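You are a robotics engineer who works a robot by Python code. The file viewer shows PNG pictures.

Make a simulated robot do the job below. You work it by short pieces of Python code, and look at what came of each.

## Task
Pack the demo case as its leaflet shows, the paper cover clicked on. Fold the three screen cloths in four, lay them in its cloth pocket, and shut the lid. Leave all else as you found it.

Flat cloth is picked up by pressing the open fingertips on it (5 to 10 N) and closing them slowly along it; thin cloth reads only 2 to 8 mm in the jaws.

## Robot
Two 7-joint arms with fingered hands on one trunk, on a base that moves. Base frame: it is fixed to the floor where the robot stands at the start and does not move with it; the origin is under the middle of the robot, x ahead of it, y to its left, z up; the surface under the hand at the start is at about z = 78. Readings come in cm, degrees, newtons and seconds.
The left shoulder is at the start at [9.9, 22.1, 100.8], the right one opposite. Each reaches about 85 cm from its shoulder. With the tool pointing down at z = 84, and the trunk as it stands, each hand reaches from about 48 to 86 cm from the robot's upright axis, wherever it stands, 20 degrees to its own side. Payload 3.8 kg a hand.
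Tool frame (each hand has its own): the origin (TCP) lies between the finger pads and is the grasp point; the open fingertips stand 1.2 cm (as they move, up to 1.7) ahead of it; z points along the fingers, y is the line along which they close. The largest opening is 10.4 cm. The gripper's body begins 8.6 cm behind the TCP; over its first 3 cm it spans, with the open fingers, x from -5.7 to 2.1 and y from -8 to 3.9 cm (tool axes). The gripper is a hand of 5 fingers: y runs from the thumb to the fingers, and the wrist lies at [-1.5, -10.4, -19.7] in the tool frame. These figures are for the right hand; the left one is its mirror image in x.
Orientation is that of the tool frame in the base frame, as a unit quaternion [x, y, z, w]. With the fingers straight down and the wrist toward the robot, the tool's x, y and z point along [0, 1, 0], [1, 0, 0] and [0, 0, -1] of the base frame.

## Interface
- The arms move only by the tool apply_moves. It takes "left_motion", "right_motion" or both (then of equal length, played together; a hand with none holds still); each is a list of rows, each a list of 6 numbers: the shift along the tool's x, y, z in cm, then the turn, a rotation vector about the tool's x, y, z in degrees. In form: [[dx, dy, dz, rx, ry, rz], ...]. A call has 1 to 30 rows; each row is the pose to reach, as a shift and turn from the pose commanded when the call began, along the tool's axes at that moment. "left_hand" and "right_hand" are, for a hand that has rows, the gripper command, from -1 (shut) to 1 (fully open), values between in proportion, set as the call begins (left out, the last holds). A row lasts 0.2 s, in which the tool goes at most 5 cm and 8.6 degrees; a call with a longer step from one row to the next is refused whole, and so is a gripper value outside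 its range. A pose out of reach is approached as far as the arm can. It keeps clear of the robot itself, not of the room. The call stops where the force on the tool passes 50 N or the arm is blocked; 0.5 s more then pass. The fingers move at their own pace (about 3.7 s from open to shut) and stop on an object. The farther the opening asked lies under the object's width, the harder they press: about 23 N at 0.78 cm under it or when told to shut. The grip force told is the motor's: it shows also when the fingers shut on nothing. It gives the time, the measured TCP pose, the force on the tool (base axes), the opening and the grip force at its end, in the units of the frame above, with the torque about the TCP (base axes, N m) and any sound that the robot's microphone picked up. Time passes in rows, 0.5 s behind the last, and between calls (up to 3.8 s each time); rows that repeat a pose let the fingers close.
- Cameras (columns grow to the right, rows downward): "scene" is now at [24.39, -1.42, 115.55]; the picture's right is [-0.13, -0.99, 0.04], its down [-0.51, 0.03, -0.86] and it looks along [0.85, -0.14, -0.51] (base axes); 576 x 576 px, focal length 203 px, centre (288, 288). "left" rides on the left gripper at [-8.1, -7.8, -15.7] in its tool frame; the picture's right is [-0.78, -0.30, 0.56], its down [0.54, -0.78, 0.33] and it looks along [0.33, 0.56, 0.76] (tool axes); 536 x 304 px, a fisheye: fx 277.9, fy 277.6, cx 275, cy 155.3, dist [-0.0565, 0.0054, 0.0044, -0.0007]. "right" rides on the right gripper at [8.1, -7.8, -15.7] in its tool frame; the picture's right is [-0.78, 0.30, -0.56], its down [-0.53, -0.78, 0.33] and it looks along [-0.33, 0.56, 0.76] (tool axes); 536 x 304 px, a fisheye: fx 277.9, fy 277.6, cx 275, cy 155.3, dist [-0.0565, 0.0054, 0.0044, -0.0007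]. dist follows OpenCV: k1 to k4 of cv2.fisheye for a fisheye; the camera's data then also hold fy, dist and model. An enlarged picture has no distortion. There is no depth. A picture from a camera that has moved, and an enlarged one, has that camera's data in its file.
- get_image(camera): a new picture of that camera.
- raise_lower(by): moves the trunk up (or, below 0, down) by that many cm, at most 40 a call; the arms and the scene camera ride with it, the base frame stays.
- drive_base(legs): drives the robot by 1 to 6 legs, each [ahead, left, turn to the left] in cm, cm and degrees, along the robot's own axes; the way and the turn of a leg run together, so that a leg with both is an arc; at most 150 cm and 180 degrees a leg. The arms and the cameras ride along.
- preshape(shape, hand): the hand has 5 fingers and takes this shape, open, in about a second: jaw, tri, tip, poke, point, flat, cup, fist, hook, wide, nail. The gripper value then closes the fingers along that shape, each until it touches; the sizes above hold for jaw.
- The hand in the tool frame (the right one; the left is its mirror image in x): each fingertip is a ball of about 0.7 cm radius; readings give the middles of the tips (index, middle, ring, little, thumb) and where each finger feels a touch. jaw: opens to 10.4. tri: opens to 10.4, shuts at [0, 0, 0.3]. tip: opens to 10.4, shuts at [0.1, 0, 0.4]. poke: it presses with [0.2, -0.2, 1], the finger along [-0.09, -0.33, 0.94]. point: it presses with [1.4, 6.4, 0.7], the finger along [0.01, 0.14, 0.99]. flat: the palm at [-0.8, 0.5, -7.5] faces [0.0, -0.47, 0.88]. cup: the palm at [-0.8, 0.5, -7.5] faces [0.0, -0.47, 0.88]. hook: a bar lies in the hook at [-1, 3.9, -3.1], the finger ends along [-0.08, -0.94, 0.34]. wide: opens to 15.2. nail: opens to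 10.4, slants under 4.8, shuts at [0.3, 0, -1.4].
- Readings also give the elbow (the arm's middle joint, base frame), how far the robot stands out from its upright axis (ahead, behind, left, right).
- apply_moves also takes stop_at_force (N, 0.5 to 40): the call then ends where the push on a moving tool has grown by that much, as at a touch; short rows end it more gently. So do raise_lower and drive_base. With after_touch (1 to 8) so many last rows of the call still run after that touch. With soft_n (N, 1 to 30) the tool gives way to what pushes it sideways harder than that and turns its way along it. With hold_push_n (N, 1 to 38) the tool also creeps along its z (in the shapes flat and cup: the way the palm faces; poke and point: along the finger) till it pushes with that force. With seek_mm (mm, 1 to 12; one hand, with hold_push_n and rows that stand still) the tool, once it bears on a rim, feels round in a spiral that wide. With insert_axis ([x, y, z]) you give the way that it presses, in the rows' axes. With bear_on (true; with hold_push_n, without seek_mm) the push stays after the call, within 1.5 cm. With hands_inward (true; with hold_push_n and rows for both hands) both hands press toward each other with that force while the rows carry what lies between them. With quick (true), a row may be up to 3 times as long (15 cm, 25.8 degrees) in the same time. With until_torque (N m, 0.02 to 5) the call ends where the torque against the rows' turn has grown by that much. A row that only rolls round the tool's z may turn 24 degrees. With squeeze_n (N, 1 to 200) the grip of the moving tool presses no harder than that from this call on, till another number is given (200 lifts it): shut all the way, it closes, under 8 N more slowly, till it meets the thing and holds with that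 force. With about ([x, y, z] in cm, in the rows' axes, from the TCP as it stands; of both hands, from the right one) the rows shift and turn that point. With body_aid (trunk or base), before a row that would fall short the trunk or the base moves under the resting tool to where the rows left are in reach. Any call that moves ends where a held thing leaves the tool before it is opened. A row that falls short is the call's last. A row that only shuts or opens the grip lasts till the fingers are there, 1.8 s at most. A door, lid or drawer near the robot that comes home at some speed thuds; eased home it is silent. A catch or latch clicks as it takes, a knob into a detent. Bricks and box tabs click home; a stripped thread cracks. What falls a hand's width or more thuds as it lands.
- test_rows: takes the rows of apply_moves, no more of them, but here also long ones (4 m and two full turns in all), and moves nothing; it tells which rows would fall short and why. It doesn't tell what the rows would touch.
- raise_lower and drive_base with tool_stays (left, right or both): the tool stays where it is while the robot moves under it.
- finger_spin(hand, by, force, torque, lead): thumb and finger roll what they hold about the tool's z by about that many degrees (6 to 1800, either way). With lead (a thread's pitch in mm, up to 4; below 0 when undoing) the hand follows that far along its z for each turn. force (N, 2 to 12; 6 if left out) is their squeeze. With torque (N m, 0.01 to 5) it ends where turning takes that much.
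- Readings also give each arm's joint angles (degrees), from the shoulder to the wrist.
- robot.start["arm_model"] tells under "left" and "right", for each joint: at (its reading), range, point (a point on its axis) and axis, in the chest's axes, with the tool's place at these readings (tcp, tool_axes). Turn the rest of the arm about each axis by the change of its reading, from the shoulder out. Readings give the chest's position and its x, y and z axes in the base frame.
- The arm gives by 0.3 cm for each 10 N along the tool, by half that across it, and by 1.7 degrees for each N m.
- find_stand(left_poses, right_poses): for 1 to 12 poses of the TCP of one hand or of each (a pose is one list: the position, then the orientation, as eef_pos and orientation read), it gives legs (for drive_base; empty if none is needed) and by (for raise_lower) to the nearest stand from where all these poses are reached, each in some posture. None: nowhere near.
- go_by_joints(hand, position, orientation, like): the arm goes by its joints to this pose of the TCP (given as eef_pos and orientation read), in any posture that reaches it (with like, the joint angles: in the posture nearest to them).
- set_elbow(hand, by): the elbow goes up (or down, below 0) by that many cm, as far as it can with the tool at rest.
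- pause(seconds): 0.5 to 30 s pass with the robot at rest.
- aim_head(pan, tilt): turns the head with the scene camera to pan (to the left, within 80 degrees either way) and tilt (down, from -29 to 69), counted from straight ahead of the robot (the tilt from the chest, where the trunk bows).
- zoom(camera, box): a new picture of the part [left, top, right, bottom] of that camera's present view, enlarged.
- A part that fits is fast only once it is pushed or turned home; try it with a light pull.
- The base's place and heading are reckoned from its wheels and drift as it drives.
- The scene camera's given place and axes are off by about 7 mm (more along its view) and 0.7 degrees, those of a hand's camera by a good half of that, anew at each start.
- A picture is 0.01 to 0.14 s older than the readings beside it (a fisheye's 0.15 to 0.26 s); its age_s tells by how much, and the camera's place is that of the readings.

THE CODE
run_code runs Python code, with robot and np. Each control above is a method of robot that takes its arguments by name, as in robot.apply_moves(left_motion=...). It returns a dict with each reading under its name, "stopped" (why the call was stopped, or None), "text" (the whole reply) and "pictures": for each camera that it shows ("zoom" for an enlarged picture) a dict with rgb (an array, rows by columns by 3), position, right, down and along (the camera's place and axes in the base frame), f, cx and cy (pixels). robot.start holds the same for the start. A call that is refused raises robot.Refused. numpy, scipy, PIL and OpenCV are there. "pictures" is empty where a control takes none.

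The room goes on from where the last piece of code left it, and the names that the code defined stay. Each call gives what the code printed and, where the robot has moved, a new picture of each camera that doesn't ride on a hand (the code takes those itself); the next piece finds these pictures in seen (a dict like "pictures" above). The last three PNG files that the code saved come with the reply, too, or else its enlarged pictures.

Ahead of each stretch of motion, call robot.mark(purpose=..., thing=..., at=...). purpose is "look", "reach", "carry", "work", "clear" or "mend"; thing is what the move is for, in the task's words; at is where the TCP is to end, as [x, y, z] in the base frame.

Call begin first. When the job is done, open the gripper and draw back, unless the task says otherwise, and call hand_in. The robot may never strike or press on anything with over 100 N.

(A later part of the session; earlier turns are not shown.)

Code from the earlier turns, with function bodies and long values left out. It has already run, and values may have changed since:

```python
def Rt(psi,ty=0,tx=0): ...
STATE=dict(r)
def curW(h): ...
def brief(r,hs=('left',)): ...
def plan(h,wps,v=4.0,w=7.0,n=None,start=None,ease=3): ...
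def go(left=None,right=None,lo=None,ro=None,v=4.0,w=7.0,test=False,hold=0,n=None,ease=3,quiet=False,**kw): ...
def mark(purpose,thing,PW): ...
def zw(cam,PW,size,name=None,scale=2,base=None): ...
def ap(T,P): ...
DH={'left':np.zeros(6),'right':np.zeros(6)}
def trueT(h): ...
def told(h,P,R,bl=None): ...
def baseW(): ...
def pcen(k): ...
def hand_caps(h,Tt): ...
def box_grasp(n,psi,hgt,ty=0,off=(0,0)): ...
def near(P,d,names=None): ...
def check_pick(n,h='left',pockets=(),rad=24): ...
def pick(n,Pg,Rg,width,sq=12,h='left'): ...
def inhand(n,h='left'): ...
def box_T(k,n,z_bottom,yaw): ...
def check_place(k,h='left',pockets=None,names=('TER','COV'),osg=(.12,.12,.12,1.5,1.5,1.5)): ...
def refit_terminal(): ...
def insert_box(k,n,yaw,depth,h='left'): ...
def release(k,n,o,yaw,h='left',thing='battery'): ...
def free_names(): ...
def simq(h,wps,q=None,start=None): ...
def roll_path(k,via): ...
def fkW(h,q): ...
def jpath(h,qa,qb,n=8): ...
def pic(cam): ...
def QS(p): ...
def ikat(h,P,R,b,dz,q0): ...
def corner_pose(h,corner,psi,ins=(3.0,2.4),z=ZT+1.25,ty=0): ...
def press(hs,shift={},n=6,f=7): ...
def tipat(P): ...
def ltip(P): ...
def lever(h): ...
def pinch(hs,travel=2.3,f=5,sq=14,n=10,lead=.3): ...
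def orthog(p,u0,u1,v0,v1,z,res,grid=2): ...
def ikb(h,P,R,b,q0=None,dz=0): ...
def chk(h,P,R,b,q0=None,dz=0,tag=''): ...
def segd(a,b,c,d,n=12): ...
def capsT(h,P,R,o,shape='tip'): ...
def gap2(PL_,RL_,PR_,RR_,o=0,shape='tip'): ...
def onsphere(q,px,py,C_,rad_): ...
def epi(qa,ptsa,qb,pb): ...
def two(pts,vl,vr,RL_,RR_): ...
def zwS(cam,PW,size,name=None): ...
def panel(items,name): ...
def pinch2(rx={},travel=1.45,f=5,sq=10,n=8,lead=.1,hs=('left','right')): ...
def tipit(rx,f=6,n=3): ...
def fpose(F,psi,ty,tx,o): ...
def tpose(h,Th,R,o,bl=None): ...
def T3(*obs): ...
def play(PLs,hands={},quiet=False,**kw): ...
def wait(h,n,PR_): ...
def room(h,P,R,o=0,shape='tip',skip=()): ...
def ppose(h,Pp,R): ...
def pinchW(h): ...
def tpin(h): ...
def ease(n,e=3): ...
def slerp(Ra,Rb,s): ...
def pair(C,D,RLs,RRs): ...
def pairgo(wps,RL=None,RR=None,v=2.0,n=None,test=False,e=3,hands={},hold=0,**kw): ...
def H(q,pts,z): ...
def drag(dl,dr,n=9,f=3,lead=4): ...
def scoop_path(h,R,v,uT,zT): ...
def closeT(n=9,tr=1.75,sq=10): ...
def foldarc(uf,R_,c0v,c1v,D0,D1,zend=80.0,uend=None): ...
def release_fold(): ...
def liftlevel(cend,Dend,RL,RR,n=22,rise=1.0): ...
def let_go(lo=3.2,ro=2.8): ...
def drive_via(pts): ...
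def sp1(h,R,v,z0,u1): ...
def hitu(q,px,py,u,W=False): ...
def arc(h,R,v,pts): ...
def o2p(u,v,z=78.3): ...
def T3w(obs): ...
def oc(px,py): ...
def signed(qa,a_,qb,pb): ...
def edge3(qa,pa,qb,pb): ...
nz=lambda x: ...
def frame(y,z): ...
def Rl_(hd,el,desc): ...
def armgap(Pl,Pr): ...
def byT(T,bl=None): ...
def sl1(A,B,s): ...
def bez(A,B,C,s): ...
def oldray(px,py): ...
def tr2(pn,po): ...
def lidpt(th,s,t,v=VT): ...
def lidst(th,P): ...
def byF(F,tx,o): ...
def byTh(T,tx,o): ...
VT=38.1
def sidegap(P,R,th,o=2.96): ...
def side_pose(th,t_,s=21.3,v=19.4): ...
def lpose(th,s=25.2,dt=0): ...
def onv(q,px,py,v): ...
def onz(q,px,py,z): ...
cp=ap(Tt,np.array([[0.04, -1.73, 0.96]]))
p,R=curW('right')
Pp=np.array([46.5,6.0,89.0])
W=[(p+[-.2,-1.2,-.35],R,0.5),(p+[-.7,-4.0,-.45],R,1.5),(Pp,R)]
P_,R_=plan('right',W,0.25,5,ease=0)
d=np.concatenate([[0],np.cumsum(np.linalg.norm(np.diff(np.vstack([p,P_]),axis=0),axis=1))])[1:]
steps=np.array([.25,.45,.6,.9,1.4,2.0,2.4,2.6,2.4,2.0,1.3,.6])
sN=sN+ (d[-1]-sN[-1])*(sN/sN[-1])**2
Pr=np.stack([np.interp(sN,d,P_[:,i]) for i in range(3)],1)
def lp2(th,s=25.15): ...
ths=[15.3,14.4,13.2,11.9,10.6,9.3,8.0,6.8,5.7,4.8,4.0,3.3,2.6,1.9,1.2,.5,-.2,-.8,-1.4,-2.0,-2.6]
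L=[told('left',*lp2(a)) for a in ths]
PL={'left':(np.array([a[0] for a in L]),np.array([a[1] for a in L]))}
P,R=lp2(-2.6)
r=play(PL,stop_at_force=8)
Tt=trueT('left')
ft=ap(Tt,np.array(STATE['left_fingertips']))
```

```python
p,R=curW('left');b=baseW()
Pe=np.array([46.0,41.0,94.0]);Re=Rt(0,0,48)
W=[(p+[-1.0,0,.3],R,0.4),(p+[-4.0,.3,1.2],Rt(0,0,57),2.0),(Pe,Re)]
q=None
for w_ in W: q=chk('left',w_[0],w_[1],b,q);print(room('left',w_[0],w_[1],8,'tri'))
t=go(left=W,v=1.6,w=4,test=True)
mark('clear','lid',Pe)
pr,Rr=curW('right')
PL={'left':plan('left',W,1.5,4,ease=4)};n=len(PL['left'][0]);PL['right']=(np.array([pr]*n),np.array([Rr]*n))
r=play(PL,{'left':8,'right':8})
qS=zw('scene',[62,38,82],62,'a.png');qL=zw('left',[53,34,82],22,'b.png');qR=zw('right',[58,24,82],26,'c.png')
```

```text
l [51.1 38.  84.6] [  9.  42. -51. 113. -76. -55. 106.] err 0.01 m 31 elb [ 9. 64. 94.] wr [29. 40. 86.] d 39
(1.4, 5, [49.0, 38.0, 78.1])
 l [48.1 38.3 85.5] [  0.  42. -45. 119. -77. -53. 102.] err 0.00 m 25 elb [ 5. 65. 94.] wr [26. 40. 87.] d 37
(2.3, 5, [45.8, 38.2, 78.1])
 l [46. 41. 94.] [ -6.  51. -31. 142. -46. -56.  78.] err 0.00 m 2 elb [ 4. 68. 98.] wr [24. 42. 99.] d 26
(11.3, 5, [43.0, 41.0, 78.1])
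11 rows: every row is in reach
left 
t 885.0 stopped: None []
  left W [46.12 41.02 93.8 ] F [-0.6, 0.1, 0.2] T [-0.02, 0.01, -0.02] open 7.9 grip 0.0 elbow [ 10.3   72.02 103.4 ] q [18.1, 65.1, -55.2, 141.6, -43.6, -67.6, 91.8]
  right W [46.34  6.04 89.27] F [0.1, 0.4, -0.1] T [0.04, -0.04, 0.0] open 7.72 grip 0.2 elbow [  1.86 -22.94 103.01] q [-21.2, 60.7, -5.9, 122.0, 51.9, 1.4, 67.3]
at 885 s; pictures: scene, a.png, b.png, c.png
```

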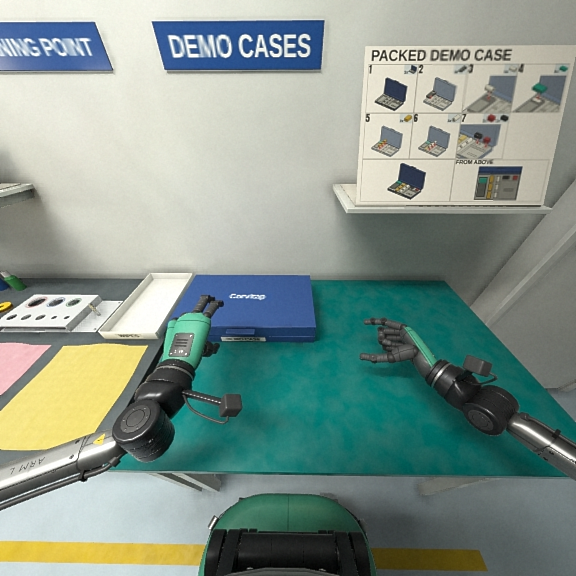

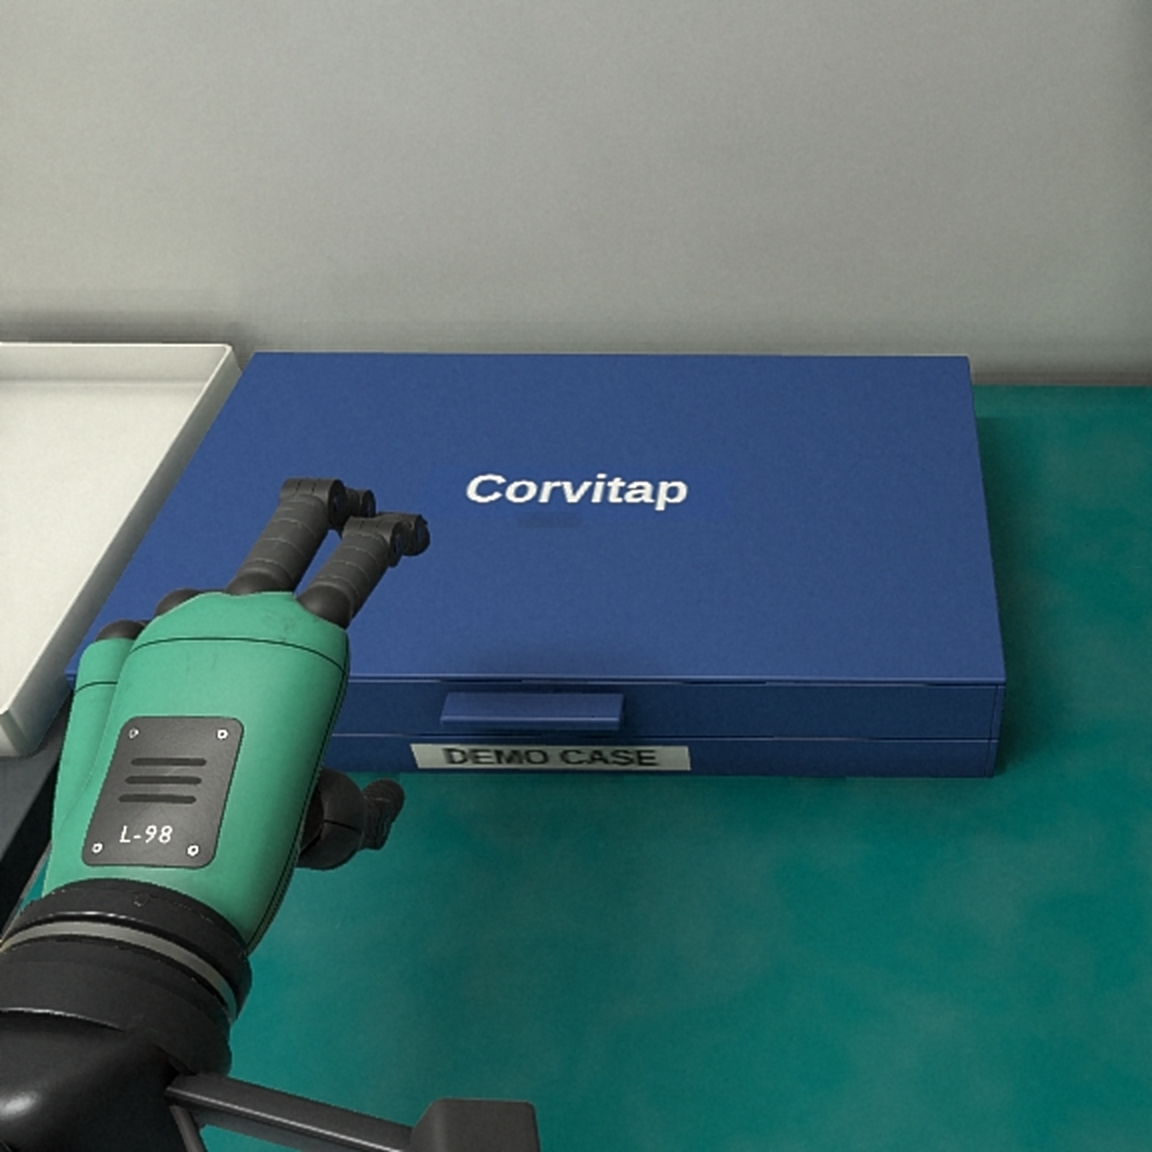

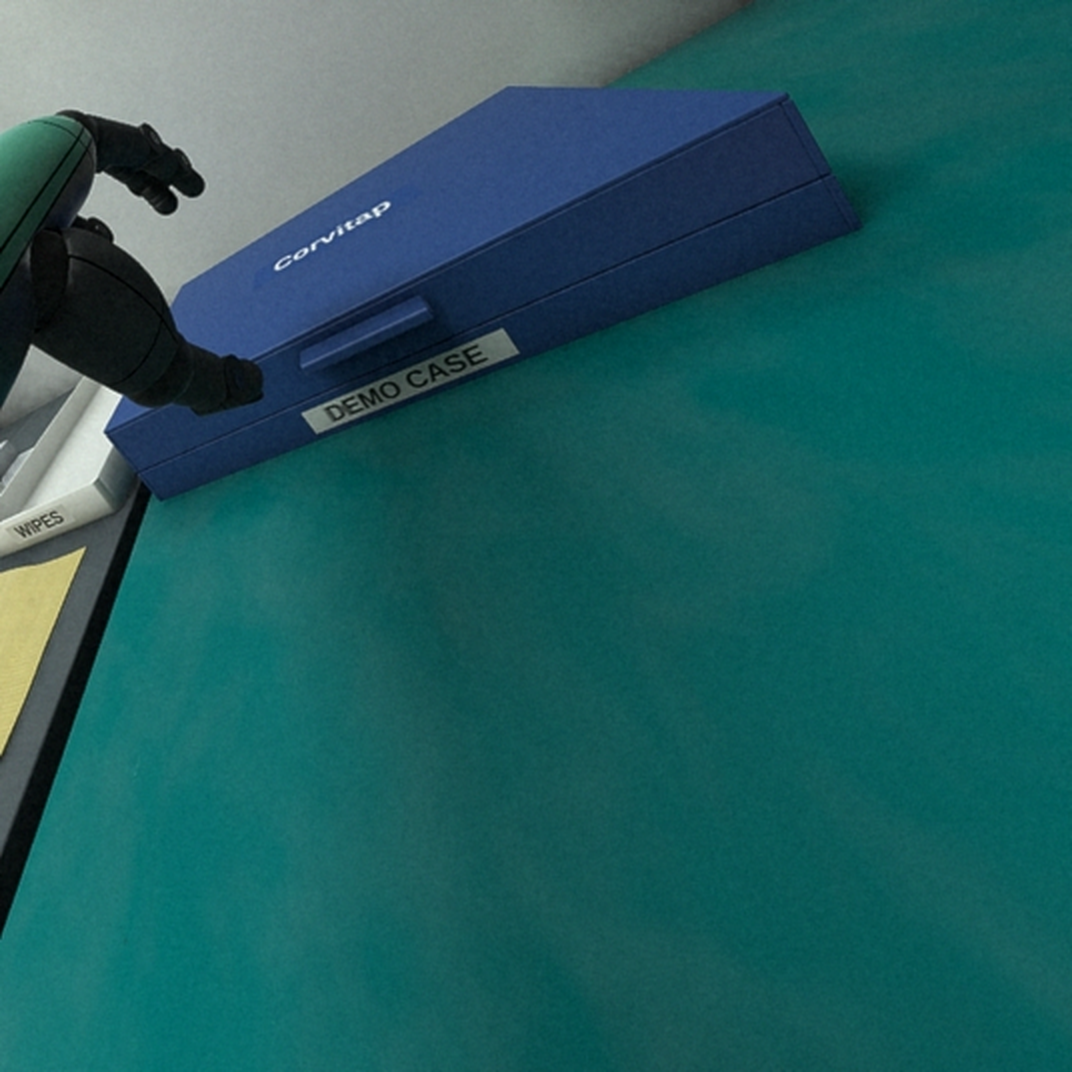

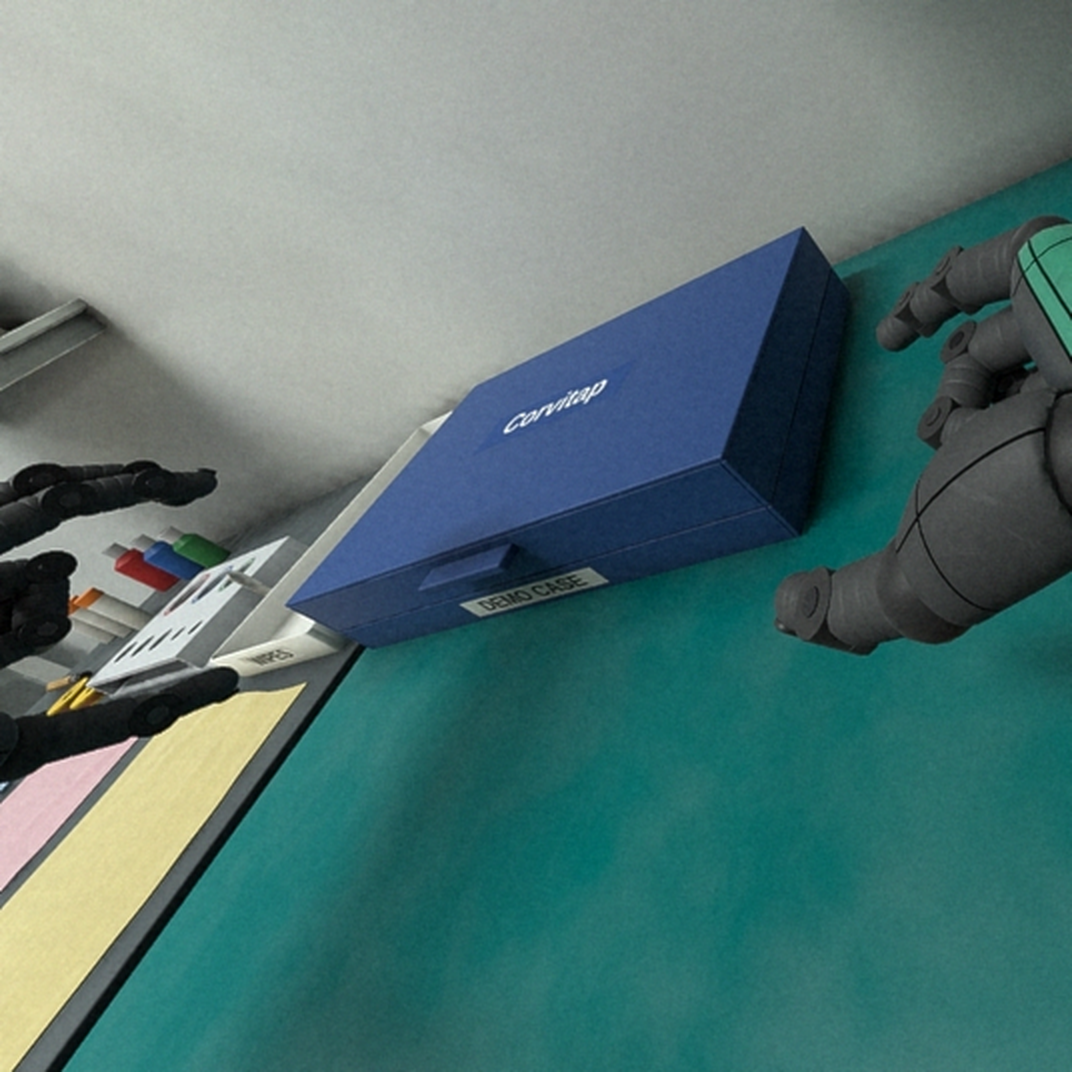

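Request:
hand_in()

```text
Handed in.
```

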